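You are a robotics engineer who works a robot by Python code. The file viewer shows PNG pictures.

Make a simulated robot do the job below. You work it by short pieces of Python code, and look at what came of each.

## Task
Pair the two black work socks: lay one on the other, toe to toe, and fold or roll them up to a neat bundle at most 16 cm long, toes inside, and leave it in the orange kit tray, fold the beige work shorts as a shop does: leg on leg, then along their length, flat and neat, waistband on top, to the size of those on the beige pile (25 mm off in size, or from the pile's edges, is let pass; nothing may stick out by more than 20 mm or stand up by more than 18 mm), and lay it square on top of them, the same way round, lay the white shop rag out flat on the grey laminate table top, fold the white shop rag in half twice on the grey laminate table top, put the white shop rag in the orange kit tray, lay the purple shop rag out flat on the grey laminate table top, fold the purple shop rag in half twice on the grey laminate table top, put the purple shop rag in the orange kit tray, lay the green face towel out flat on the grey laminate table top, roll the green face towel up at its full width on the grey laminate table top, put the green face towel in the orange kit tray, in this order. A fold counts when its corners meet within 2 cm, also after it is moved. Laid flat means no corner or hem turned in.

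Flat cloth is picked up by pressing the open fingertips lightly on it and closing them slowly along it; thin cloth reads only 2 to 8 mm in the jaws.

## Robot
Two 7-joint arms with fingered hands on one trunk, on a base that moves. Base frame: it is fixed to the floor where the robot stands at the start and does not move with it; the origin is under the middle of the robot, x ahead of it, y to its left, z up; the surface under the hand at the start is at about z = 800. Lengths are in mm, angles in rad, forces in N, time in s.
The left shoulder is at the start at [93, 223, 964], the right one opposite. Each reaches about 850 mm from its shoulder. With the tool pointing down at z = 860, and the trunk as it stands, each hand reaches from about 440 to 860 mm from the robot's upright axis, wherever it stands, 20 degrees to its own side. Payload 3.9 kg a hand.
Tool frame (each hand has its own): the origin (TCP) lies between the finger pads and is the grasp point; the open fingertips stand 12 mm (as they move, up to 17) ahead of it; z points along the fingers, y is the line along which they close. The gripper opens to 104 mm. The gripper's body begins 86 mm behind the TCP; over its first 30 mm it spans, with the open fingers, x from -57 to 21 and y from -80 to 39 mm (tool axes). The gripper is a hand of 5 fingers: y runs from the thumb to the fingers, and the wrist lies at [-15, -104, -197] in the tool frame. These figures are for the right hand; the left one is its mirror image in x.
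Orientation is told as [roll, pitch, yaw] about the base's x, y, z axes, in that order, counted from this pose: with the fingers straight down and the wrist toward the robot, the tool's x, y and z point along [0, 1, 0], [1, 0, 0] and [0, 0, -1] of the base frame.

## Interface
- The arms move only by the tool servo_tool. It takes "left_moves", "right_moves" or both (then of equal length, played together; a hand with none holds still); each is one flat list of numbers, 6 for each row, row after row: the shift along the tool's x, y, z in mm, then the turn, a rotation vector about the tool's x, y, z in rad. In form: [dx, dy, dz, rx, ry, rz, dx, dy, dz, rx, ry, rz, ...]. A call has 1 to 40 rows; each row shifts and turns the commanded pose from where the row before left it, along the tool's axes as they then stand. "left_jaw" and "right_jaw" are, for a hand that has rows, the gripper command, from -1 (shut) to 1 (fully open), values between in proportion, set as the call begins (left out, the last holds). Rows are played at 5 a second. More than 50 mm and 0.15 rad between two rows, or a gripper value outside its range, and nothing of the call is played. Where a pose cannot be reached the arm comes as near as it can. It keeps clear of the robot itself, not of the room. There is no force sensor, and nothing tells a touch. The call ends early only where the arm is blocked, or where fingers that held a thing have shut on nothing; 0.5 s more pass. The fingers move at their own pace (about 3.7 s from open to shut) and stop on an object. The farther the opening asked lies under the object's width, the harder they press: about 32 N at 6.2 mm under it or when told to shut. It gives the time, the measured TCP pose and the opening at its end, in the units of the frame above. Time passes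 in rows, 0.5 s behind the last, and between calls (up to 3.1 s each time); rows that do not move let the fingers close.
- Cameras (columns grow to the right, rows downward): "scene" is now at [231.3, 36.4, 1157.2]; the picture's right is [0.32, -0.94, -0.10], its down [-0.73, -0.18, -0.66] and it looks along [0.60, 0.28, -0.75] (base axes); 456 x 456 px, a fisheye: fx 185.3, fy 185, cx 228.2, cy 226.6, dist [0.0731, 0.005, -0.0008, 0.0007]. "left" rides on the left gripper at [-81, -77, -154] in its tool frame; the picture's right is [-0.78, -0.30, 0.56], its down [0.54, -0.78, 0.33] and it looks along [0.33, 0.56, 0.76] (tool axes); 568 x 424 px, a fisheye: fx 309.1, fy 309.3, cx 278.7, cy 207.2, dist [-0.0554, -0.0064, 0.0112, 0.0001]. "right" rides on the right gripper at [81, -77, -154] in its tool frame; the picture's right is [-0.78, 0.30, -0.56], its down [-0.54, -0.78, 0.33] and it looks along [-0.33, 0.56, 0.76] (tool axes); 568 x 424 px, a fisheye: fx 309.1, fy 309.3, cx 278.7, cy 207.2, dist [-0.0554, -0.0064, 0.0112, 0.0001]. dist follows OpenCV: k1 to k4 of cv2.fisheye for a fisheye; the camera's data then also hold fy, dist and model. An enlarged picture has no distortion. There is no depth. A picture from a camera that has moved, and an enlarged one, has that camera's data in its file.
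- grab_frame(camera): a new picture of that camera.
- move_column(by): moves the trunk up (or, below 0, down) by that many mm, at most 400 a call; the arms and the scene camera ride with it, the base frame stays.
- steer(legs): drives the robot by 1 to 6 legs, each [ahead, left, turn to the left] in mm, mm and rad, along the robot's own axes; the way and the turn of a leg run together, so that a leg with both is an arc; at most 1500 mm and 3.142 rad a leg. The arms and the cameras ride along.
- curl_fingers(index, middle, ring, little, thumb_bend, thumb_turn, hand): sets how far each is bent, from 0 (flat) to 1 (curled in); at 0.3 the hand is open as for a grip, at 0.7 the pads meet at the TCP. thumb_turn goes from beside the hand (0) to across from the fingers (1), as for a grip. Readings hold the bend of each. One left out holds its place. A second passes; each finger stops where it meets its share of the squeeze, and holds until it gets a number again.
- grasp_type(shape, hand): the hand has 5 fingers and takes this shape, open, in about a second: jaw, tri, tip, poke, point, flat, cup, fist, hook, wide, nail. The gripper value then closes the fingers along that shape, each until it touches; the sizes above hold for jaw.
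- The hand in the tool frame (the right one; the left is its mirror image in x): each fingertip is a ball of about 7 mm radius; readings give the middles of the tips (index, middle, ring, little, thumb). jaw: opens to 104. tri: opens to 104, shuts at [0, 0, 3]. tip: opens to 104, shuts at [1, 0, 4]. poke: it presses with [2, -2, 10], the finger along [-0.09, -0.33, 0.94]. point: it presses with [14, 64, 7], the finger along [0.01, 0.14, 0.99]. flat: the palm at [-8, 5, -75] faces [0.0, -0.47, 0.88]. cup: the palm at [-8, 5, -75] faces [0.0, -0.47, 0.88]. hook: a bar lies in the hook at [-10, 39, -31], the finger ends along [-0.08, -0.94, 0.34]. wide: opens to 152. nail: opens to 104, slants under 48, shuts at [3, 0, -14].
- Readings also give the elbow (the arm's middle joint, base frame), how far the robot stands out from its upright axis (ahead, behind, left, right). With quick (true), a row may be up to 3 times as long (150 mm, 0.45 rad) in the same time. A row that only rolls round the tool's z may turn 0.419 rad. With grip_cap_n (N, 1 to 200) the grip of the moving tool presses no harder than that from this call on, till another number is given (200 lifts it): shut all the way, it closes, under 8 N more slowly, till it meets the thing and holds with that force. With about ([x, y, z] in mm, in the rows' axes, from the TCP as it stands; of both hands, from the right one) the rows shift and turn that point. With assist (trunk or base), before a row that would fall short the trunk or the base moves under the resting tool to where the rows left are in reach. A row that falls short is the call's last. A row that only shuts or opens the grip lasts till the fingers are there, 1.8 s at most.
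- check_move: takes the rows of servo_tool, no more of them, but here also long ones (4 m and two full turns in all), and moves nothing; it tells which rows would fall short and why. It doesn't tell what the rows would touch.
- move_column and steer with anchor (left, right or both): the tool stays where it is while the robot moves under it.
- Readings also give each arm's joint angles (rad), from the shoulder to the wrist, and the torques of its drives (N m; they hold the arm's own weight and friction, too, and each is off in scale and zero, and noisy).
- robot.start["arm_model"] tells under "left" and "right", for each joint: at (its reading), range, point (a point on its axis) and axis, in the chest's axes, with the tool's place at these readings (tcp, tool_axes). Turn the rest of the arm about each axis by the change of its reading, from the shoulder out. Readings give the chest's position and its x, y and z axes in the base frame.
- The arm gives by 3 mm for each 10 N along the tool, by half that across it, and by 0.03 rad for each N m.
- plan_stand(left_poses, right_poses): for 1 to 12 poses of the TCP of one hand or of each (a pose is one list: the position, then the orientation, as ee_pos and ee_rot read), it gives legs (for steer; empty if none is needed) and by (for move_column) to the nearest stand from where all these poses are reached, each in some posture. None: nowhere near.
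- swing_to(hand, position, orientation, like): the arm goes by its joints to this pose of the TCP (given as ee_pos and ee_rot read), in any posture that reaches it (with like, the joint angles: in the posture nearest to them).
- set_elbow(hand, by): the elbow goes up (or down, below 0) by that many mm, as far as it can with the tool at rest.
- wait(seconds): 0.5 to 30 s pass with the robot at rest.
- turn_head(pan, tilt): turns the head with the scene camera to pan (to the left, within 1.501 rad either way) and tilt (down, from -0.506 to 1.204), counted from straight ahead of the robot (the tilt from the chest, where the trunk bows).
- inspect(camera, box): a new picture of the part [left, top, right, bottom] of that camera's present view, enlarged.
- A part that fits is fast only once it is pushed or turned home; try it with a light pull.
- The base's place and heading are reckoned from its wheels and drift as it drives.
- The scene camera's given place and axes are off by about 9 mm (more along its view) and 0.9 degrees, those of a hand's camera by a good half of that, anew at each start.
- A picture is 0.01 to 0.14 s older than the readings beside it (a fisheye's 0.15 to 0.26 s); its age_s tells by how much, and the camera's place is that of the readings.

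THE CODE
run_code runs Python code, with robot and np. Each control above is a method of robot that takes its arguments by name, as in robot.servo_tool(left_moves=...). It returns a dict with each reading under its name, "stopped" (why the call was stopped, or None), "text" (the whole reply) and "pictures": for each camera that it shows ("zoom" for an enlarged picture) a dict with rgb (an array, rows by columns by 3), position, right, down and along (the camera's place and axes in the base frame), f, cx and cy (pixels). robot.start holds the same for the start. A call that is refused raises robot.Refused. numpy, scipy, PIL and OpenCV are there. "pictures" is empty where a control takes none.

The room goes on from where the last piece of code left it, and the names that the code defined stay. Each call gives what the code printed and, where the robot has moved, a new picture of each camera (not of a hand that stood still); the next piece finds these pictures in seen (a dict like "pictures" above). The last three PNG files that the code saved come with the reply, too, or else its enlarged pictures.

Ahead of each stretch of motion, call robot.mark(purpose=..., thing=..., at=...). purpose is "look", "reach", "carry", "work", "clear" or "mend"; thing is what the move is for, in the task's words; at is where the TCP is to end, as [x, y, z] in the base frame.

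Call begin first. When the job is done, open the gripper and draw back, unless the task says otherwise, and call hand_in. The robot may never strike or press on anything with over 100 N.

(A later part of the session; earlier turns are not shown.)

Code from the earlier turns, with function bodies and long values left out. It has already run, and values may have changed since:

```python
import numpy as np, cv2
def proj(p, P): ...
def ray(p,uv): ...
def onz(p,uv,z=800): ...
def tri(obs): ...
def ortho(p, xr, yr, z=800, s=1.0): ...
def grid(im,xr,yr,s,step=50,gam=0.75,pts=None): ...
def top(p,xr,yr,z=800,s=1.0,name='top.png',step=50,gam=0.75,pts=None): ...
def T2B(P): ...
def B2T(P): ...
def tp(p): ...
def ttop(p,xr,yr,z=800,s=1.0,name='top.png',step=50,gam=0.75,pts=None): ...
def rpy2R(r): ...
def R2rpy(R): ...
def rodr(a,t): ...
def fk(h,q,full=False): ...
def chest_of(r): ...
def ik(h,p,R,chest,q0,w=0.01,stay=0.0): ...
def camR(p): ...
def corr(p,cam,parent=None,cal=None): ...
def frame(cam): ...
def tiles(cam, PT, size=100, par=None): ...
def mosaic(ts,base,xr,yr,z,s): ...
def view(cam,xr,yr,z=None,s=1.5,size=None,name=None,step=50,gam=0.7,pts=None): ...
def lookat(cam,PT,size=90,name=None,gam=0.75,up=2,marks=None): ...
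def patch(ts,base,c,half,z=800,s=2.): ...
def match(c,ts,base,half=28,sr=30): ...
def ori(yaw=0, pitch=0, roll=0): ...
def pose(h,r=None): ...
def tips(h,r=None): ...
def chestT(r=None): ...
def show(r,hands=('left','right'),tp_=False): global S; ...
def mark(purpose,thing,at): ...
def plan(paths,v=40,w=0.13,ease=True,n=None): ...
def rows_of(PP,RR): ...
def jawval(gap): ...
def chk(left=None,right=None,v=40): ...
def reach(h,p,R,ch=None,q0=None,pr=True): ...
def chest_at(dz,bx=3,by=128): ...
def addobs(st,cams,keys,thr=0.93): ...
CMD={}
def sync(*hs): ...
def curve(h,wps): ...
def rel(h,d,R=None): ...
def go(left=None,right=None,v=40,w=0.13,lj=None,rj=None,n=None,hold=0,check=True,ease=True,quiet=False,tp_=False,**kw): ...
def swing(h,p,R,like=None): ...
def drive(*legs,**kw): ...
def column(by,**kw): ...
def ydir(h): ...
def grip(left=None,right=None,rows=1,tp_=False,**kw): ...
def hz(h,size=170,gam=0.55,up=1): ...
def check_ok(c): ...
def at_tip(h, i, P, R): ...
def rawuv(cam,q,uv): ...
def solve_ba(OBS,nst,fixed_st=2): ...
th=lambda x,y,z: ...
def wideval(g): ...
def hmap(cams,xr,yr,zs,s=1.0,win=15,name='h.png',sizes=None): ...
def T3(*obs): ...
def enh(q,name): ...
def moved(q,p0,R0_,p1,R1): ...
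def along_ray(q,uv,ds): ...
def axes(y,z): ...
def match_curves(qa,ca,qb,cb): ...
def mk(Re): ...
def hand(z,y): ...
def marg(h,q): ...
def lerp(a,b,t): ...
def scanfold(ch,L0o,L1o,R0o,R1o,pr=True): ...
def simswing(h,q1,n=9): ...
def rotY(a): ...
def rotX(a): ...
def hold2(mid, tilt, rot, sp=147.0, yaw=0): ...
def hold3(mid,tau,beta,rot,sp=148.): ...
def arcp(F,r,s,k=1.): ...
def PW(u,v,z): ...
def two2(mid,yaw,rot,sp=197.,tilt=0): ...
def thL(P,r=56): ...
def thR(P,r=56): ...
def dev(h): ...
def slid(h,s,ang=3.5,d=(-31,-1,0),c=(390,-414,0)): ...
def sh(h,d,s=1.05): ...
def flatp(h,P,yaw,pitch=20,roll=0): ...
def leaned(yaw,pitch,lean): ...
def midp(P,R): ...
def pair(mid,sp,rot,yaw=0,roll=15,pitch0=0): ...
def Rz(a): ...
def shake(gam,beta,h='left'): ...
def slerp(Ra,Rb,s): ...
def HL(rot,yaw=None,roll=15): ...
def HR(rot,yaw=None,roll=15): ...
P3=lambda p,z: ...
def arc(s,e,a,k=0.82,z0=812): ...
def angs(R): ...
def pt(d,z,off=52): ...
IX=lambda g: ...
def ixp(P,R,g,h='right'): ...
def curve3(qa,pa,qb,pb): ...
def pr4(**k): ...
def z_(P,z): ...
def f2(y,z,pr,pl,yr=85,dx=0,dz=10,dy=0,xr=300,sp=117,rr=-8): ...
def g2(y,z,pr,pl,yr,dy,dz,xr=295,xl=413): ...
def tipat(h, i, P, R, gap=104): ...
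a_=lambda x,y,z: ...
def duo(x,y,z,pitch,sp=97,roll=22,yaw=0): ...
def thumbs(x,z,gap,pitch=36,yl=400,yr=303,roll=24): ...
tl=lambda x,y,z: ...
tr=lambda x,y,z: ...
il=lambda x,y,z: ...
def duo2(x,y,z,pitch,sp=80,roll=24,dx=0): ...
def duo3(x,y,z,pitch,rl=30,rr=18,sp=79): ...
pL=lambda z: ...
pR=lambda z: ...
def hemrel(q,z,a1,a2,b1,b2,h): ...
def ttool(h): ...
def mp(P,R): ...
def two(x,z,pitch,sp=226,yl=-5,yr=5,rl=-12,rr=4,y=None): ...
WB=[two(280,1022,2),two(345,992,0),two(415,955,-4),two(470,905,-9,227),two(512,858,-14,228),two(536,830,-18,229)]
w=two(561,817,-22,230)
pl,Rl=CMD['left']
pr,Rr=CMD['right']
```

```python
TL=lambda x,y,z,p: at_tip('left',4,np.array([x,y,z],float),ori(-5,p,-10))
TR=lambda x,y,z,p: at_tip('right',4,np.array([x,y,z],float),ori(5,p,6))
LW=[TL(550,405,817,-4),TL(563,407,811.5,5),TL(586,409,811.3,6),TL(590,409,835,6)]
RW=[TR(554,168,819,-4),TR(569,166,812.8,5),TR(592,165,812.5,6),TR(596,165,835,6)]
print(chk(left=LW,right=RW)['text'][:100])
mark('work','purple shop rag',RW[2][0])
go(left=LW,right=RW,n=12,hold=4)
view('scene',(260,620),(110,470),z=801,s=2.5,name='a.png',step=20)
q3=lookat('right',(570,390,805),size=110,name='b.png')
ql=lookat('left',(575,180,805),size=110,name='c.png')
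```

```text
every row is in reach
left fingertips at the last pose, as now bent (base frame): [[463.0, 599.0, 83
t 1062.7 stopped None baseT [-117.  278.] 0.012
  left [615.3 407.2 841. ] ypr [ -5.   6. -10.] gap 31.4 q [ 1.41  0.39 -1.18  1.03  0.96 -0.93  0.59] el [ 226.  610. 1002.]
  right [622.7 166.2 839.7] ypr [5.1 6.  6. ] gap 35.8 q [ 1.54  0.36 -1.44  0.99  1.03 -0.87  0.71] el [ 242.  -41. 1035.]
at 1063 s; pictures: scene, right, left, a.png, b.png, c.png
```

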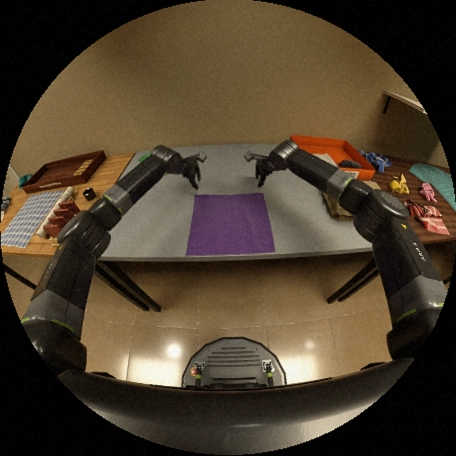

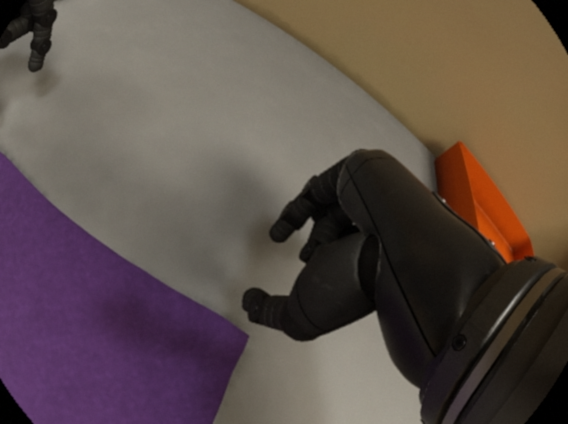

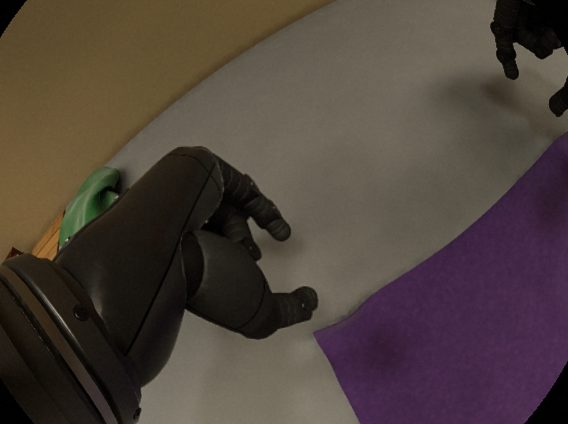

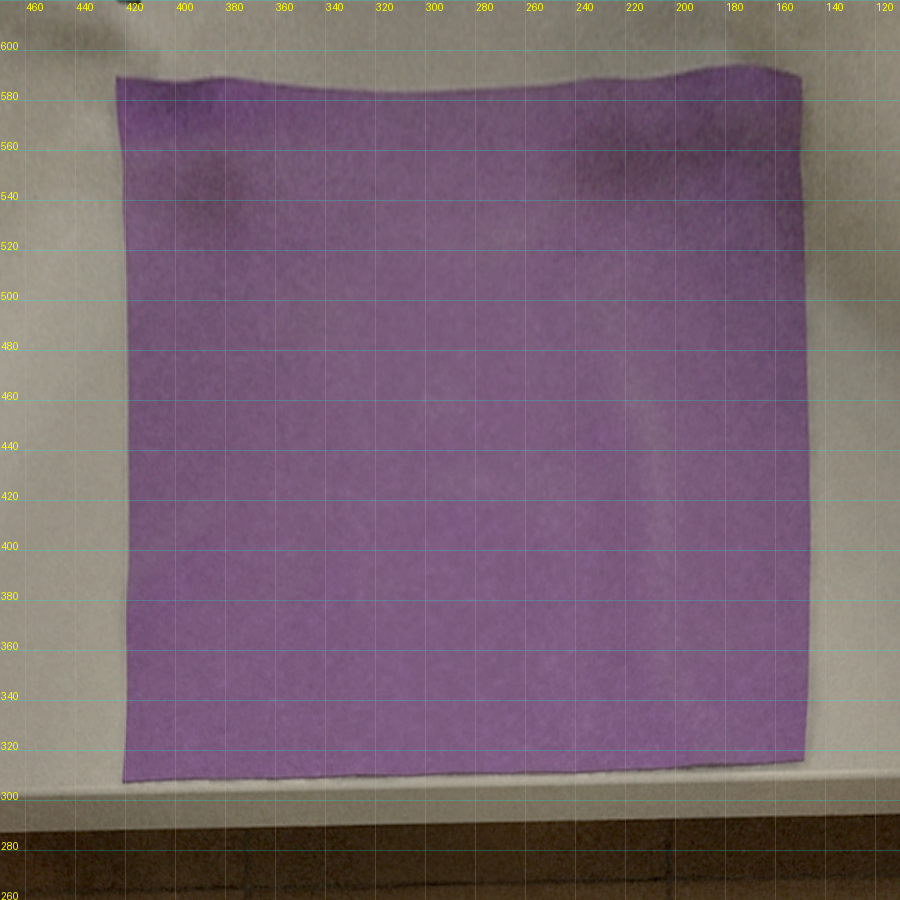

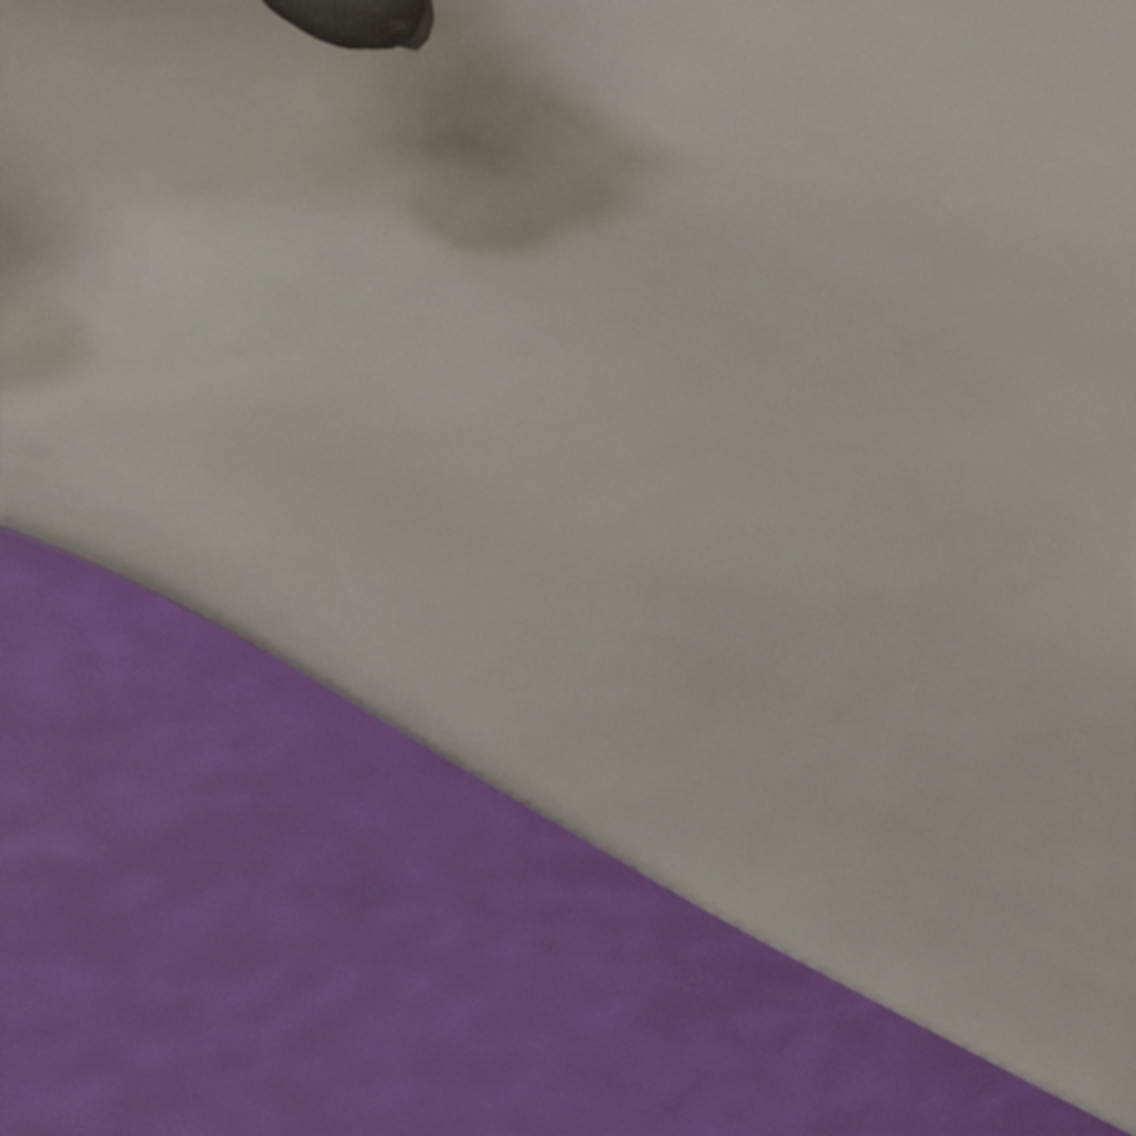

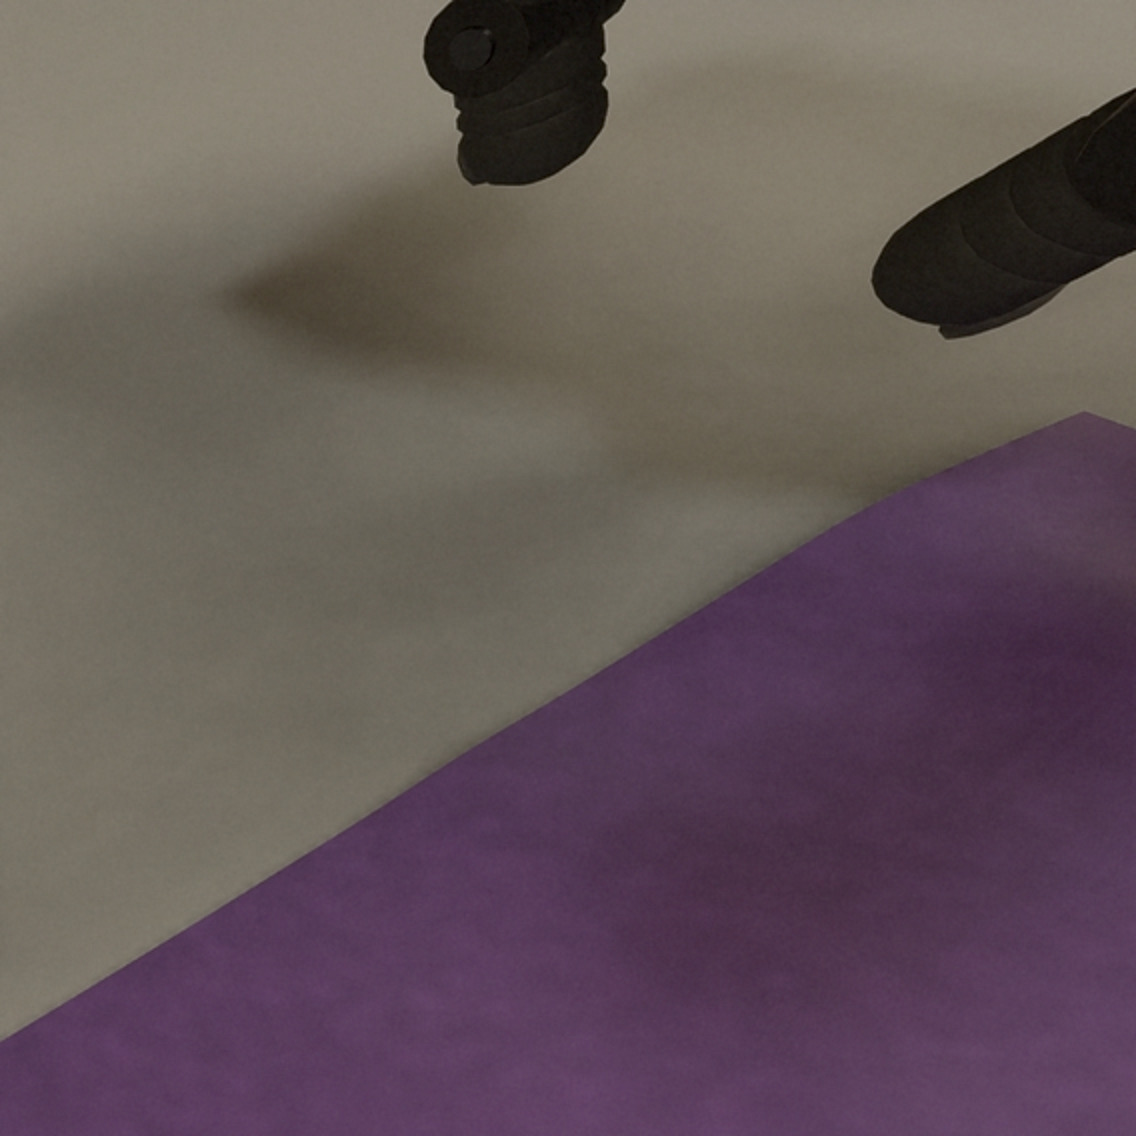

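```python
qsL=lookat('scene',(580,390,805),size=40,name='a.png')
qL=lookat('left',(578,395,805),size=130,name='b.png')
qsR=lookat('scene',(585,180,805),size=40,name='c.png')
```

```text
at 1063 s; pictures: a.png, b.png, c.png
```

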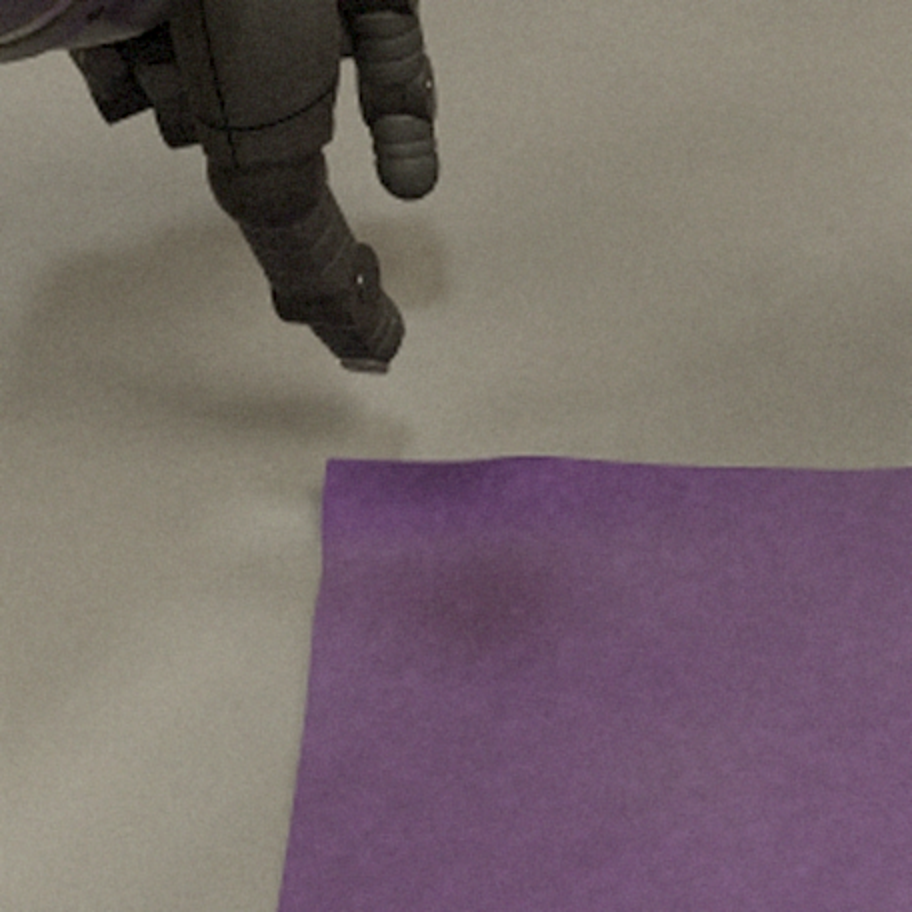

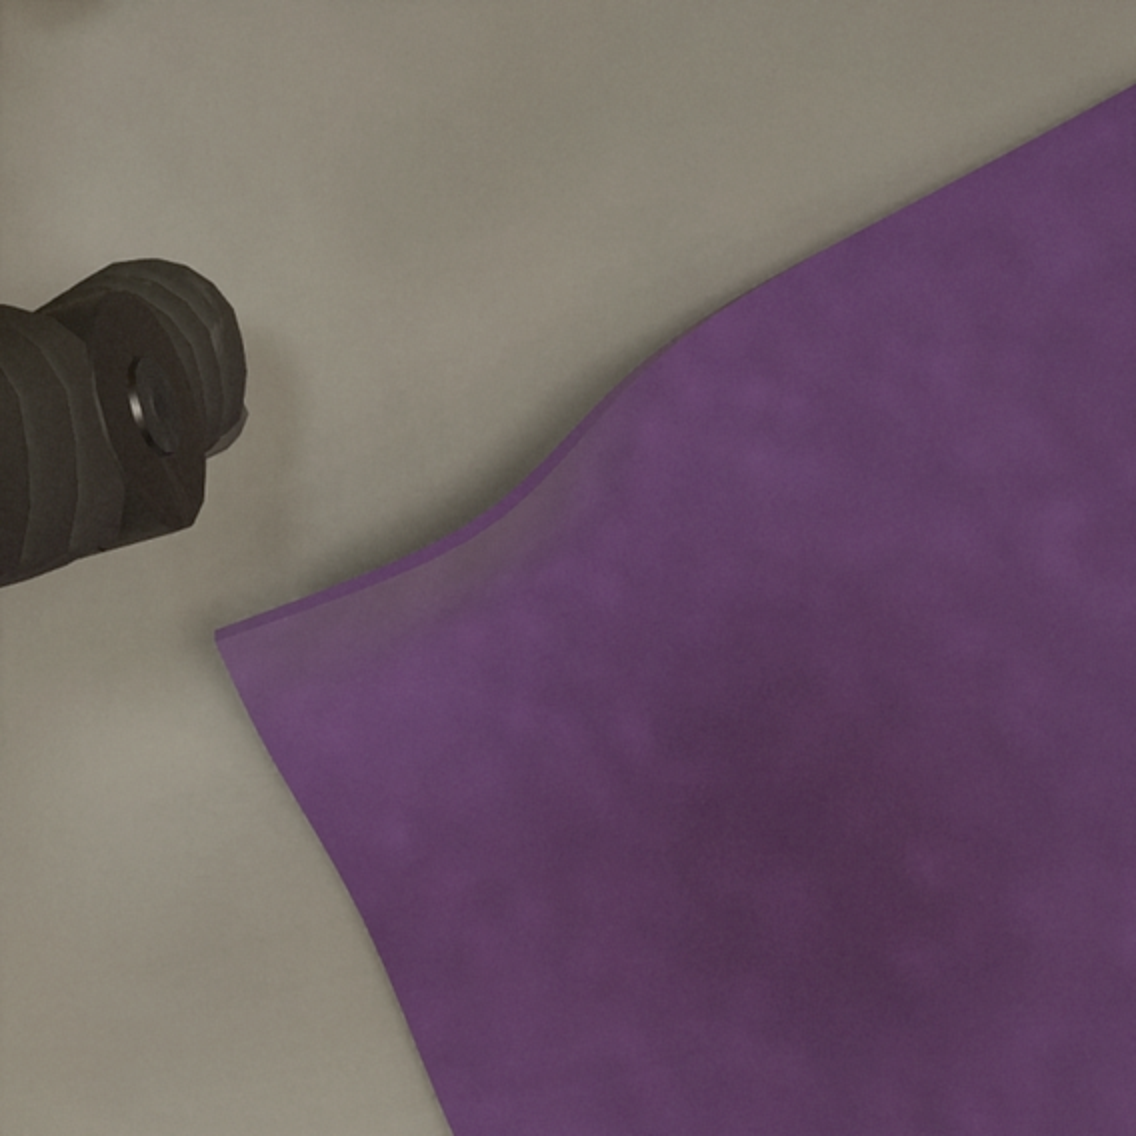

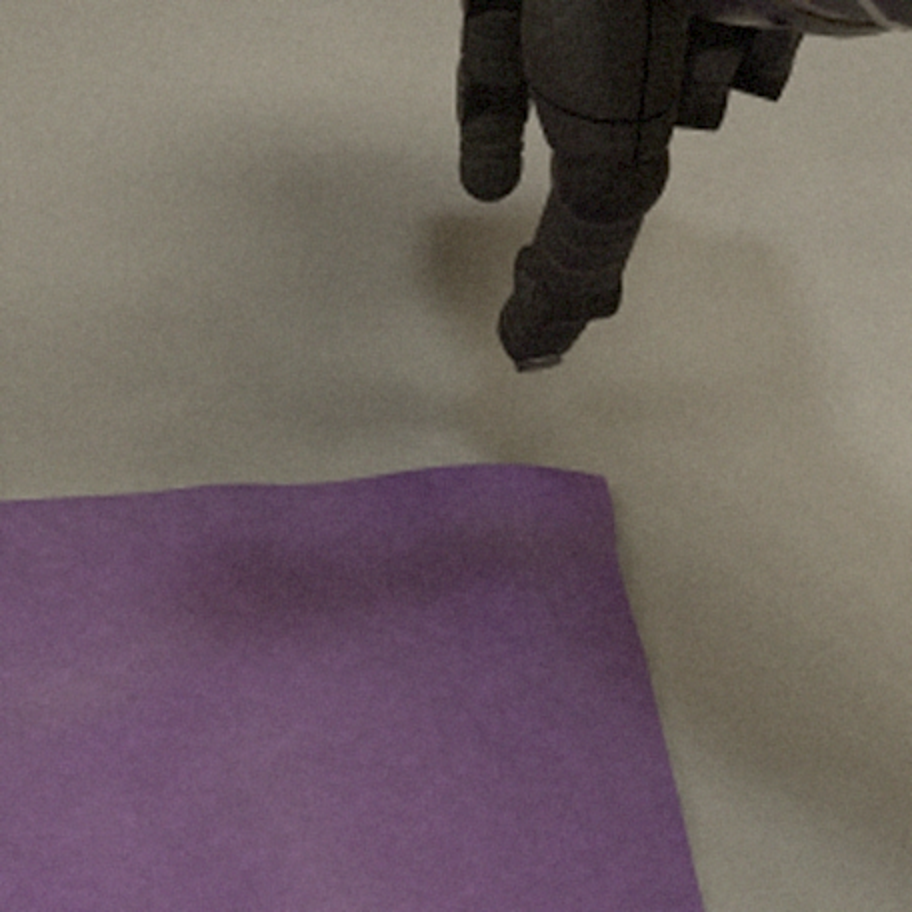

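```python
qR=lookat('right',(585,178,805),size=130,name='b.png')
```

```text
at 1063 s; pictures: b.png
```

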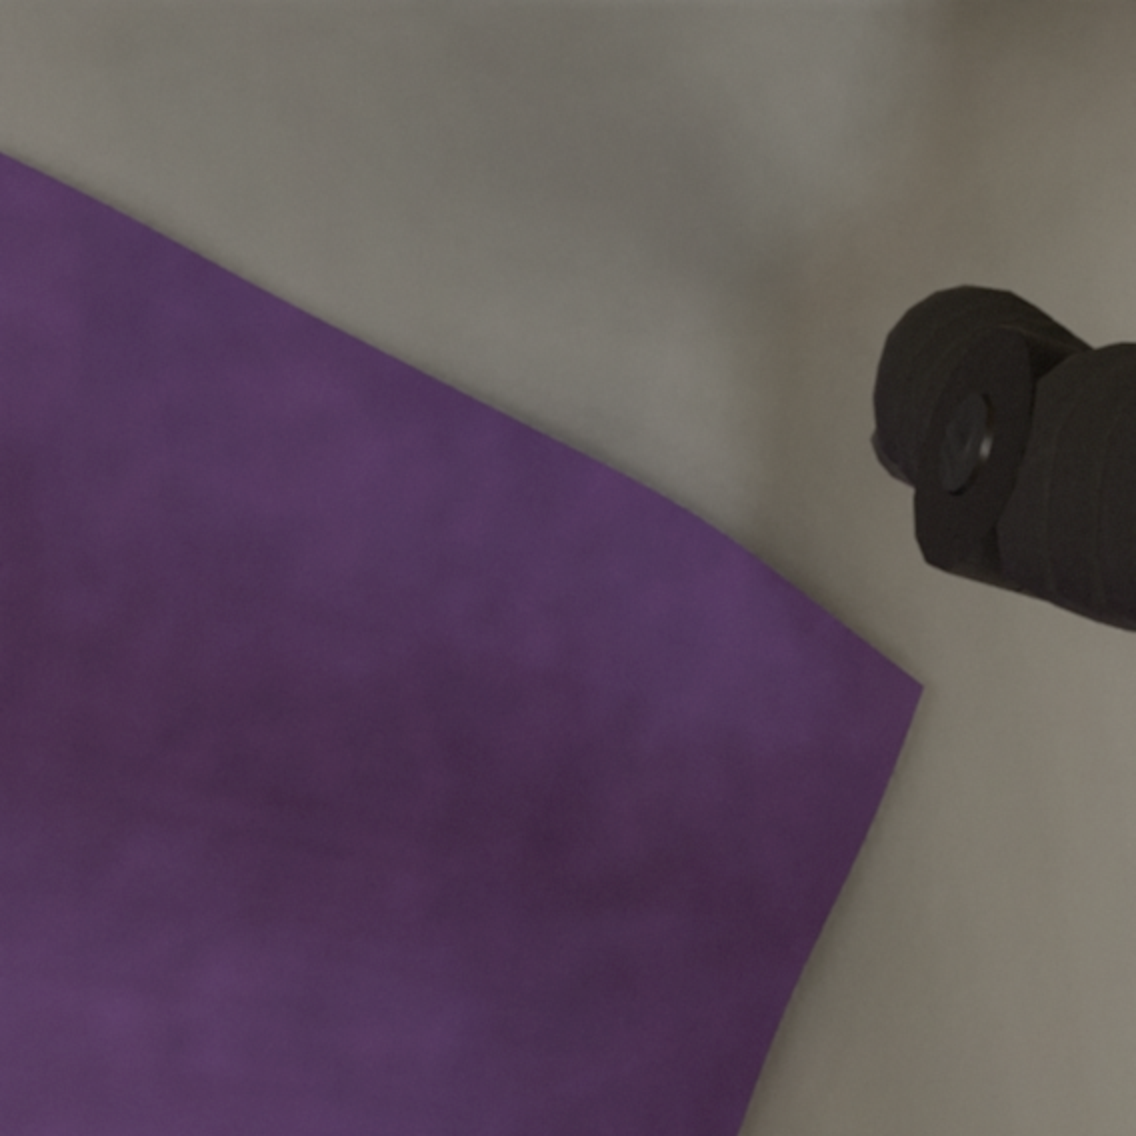

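```python
print(T3((qsL,(327,459)),(qL,(216,633))),T3((qsR,(605,477)),(qR,(924,686))))
_=curve3(qL,[(330,592),(440,545),(560,445),(680,338),(850,238),(1100,104)],qsL,[(327,459),(400,461),(460,462),(520,456),(560,457),(650,463),(780,467),(912,467)])
_=curve3(qR,[(840,622),(760,560),(660,495),(500,412),(300,305),(50,178)],qsR,[(605,477),(560,469),(510,463),(440,467),(380,476),(310,484),(220,485),(130,494),(0,500)])
print(onz(qL,(360,915),801),onz(qL,(450,1130),801),onz(qR,(795,985),801),onz(qR,(740,1130),801))
```

```text
[578.  421.2 810.4] [0.4 0.4]
[583.4 149.5 805.8] [0.8 0.8]
[577.97 421.2  810.36] [583.36 149.46 805.83]
(330, 592) [576.2 410.8 811.2] 0.05
(440, 545) [575.1 400.4 811.6] 0.13
(560, 445) [578.2 387.7 809.2] 0.16
(680, 338) [581.9 374.5 806.5] 0.02
(850, 238) [583.2 357.7 803.8] 0.16
(1100, 104) [583.5 333.9 801.7] 0.3
(840, 622) [584.4 158.2 806.7] 0.08
(760, 560) [585.2 167.2 807.5] 0.17
(660, 495) [585.8 177.4 807.3] 0.07
(500, 412) [585.6 192.4 805.8] 0.24
(300, 305) [585.9 210.9 802.9] 0.14
(50, 178) [584.3 232.9 804.1] 0.15
[555.61 422.14 801.  ] [539.62 422.24 801.  ] [559.83 147.68 801.  ] [549.3  147.46 801.  ]
at 1063 s; pictures: none, as the robot has not moved
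```

```python
RlP=ori(0,-4,-10); RrP=ori(0,-3,8)
cl=np.array([568.,407]); cr=np.array([577.,165.])
mark('reach','purple shop rag',pR(808)[0])
go(left=[(CMD['left'][0]+np.array([-25,0,2]),ori(-2,0,-10)),pL(828),pL(814)],right=[(CMD['right'][0]+np.array([-25,0,2]),ori(2,0,7)),pR(828),pR(813)],n=7,hold=2,lj=jawval(24),rj=jawval(24),quiet=True)
print(tips('left')[[0,4]],tips('right')[[0,4]])
go(left=[pL(808.5)],right=[pR(807.5)],n=2,hold=2)
print(tips('left')[[0,4]],tips('right')[[0,4]]); print(pose('left')[0]-CMD['left'][0],pose('right')[0]-CMD['right'][0])
q3=lookat('right',(570,400,808),size=90,name='b.png')
ql=lookat('left',(578,170,808),size=90,name='c.png')
```

```text
[[587.76 405.67 812.68]
 [548.38 407.41 815.93]] [[597.   166.29 811.3 ]
 [558.89 164.79 813.98]]
t 1065.9 stopped None baseT [-117.  278.] 0.012
  left [569.4 407.3 812.6] ypr [ -0.   -3.9 -10.1] gap 25.2 q [ 1.39  0.43 -1.21  1.14  0.98 -1.1   0.75] el [221. 620. 995.]
  right [578.4 165.  812.8] ypr [ 0.1 -2.6  8.2] gap 24.2 q [ 1.5   0.41 -1.43  1.11  1.05 -1.01  0.84] el [ 236.  -57. 1024.]
[[587.65 406.26 807.58]
 [548.79 407.09 810.89]] [[596.6  165.79 807.54]
 [558.79 165.37 810.3 ]]
[ 1.11 -0.27  0.66] [1.24 0.51 1.84]
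at 1066 s; pictures: scene, right, left, b.png, c.png
```

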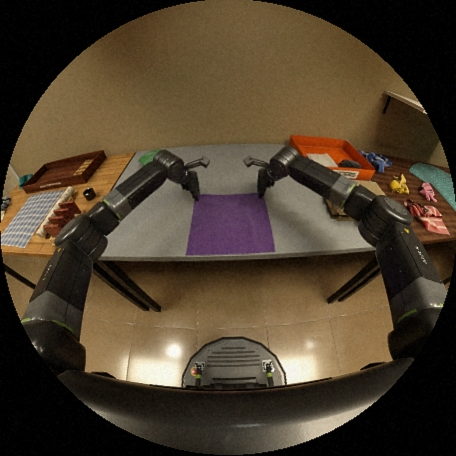

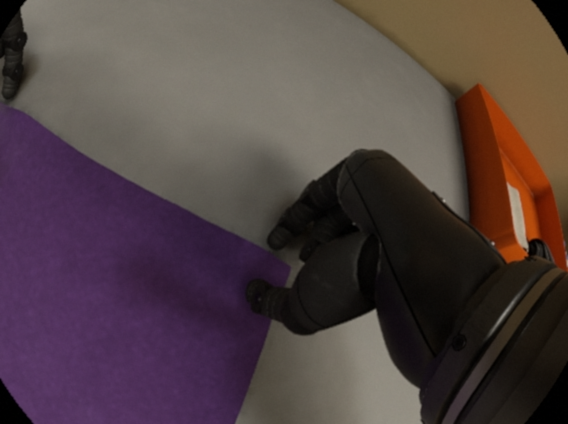

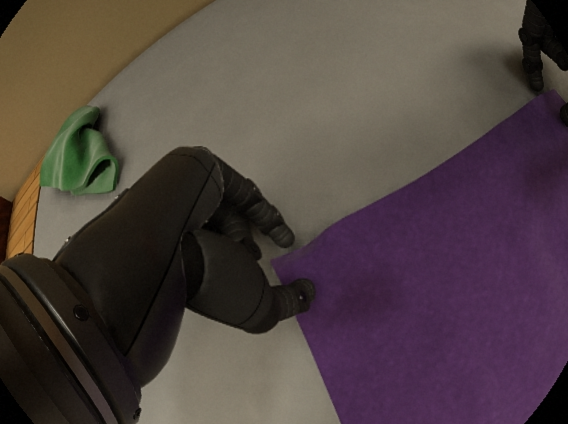

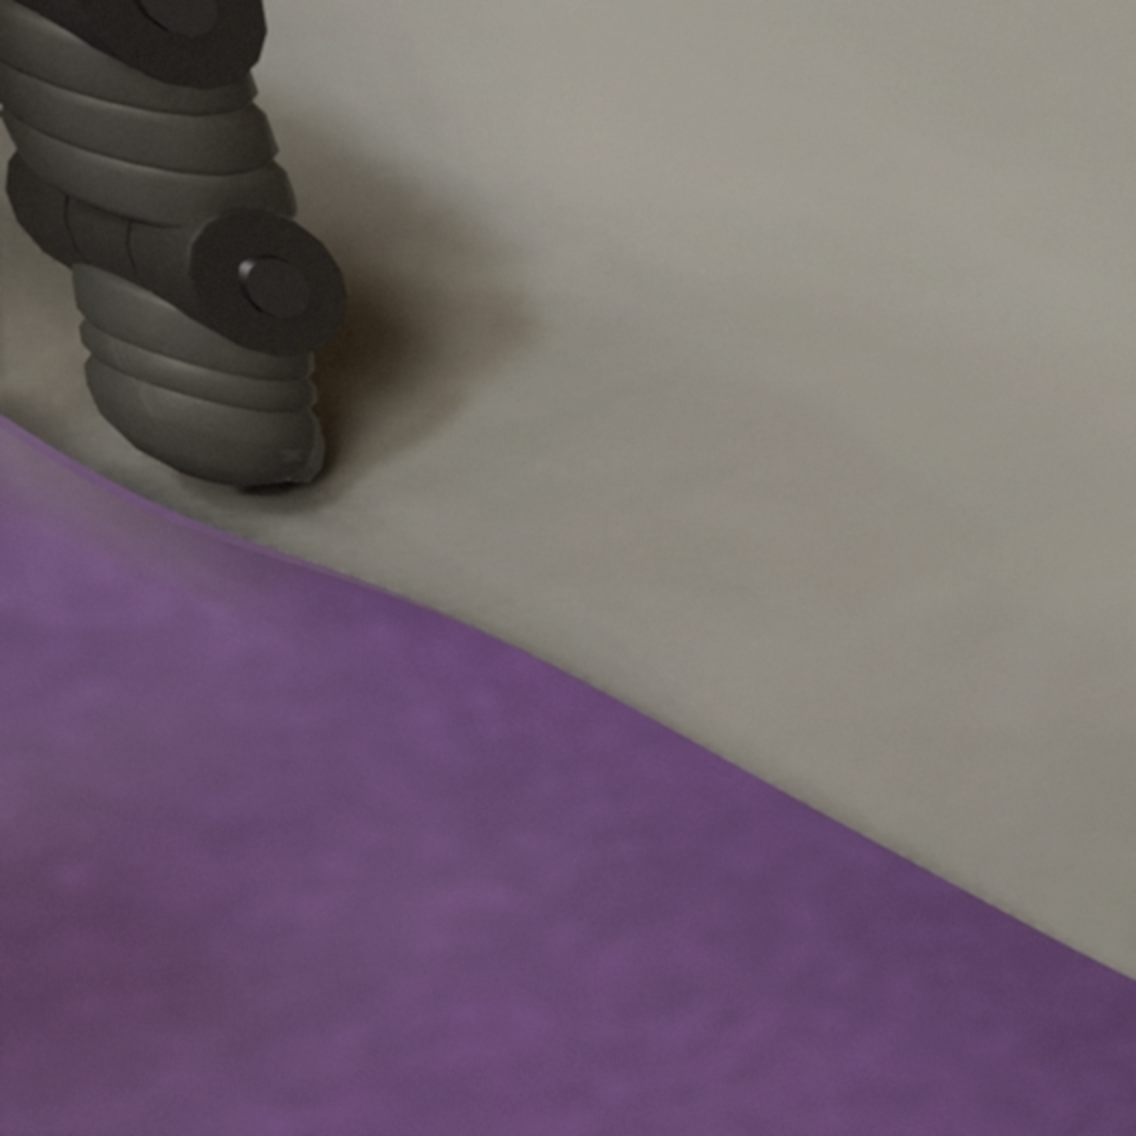

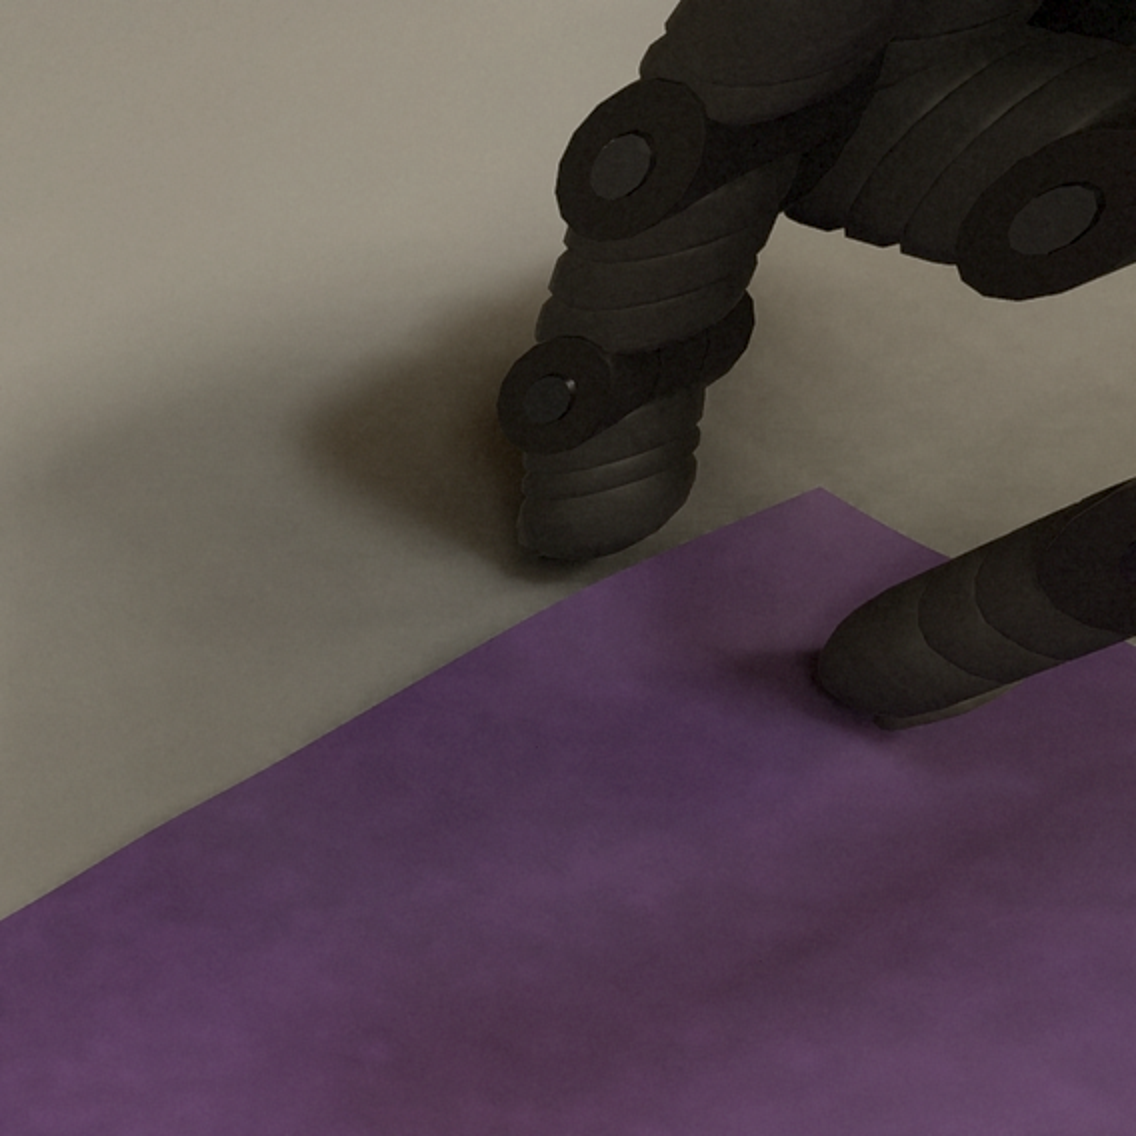

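```python
RrP=ori(0,-4.8,8); RlP=ori(0,-3.5,-10)
go(left=[pL(807.3)],right=[pR(806.8)],n=1,hold=1,quiet=True)
print(tips('left')[[0,4]],tips('right')[[0,4]])
grip(left=jawval(11),right=jawval(11),rows=3,grip_cap_n=8)
print(tips('left')[[0,4]],tips('right')[[0,4]])
qa=lookat('left',(570,400,808),size=120,name='a.png')
q3=lookat('right',(578,165,808),size=120,name='b.png')
ql=lookat('left',(578,170,808),size=90,name='c.png')
```

```text
right stands off its aim by [0.9 0.6 3.6]
[[586.49 407.   807.77]
 [548.6  407.37 810.84]] [[596.85 165.77 809.27]
 [558.45 165.44 811.95]]
t 1068.3 stopped None baseT [-117.  278.] 0.012
  left [568.8 407.8 811.1] ypr [ -0.   -3.5 -10.1] gap 10.1 q [ 1.38  0.44 -1.21  1.15  0.97 -1.09  0.76] el [220. 622. 994.]
  right [578.1 164.9 811.7] ypr [ 0.1 -4.6  8.2] gap 8.2 q [ 1.5   0.39 -1.42  1.07  1.09 -1.03  0.8 ] el [ 238.  -51. 1025.]
[[575.81 405.83 808.37]
 [560.06 405.67 811.29]] [[585.35 167.41 808.74]
 [567.85 165.99 810.65]]
at 1069 s; pictures: scene, right, left, a.png, b.png, c.png
```

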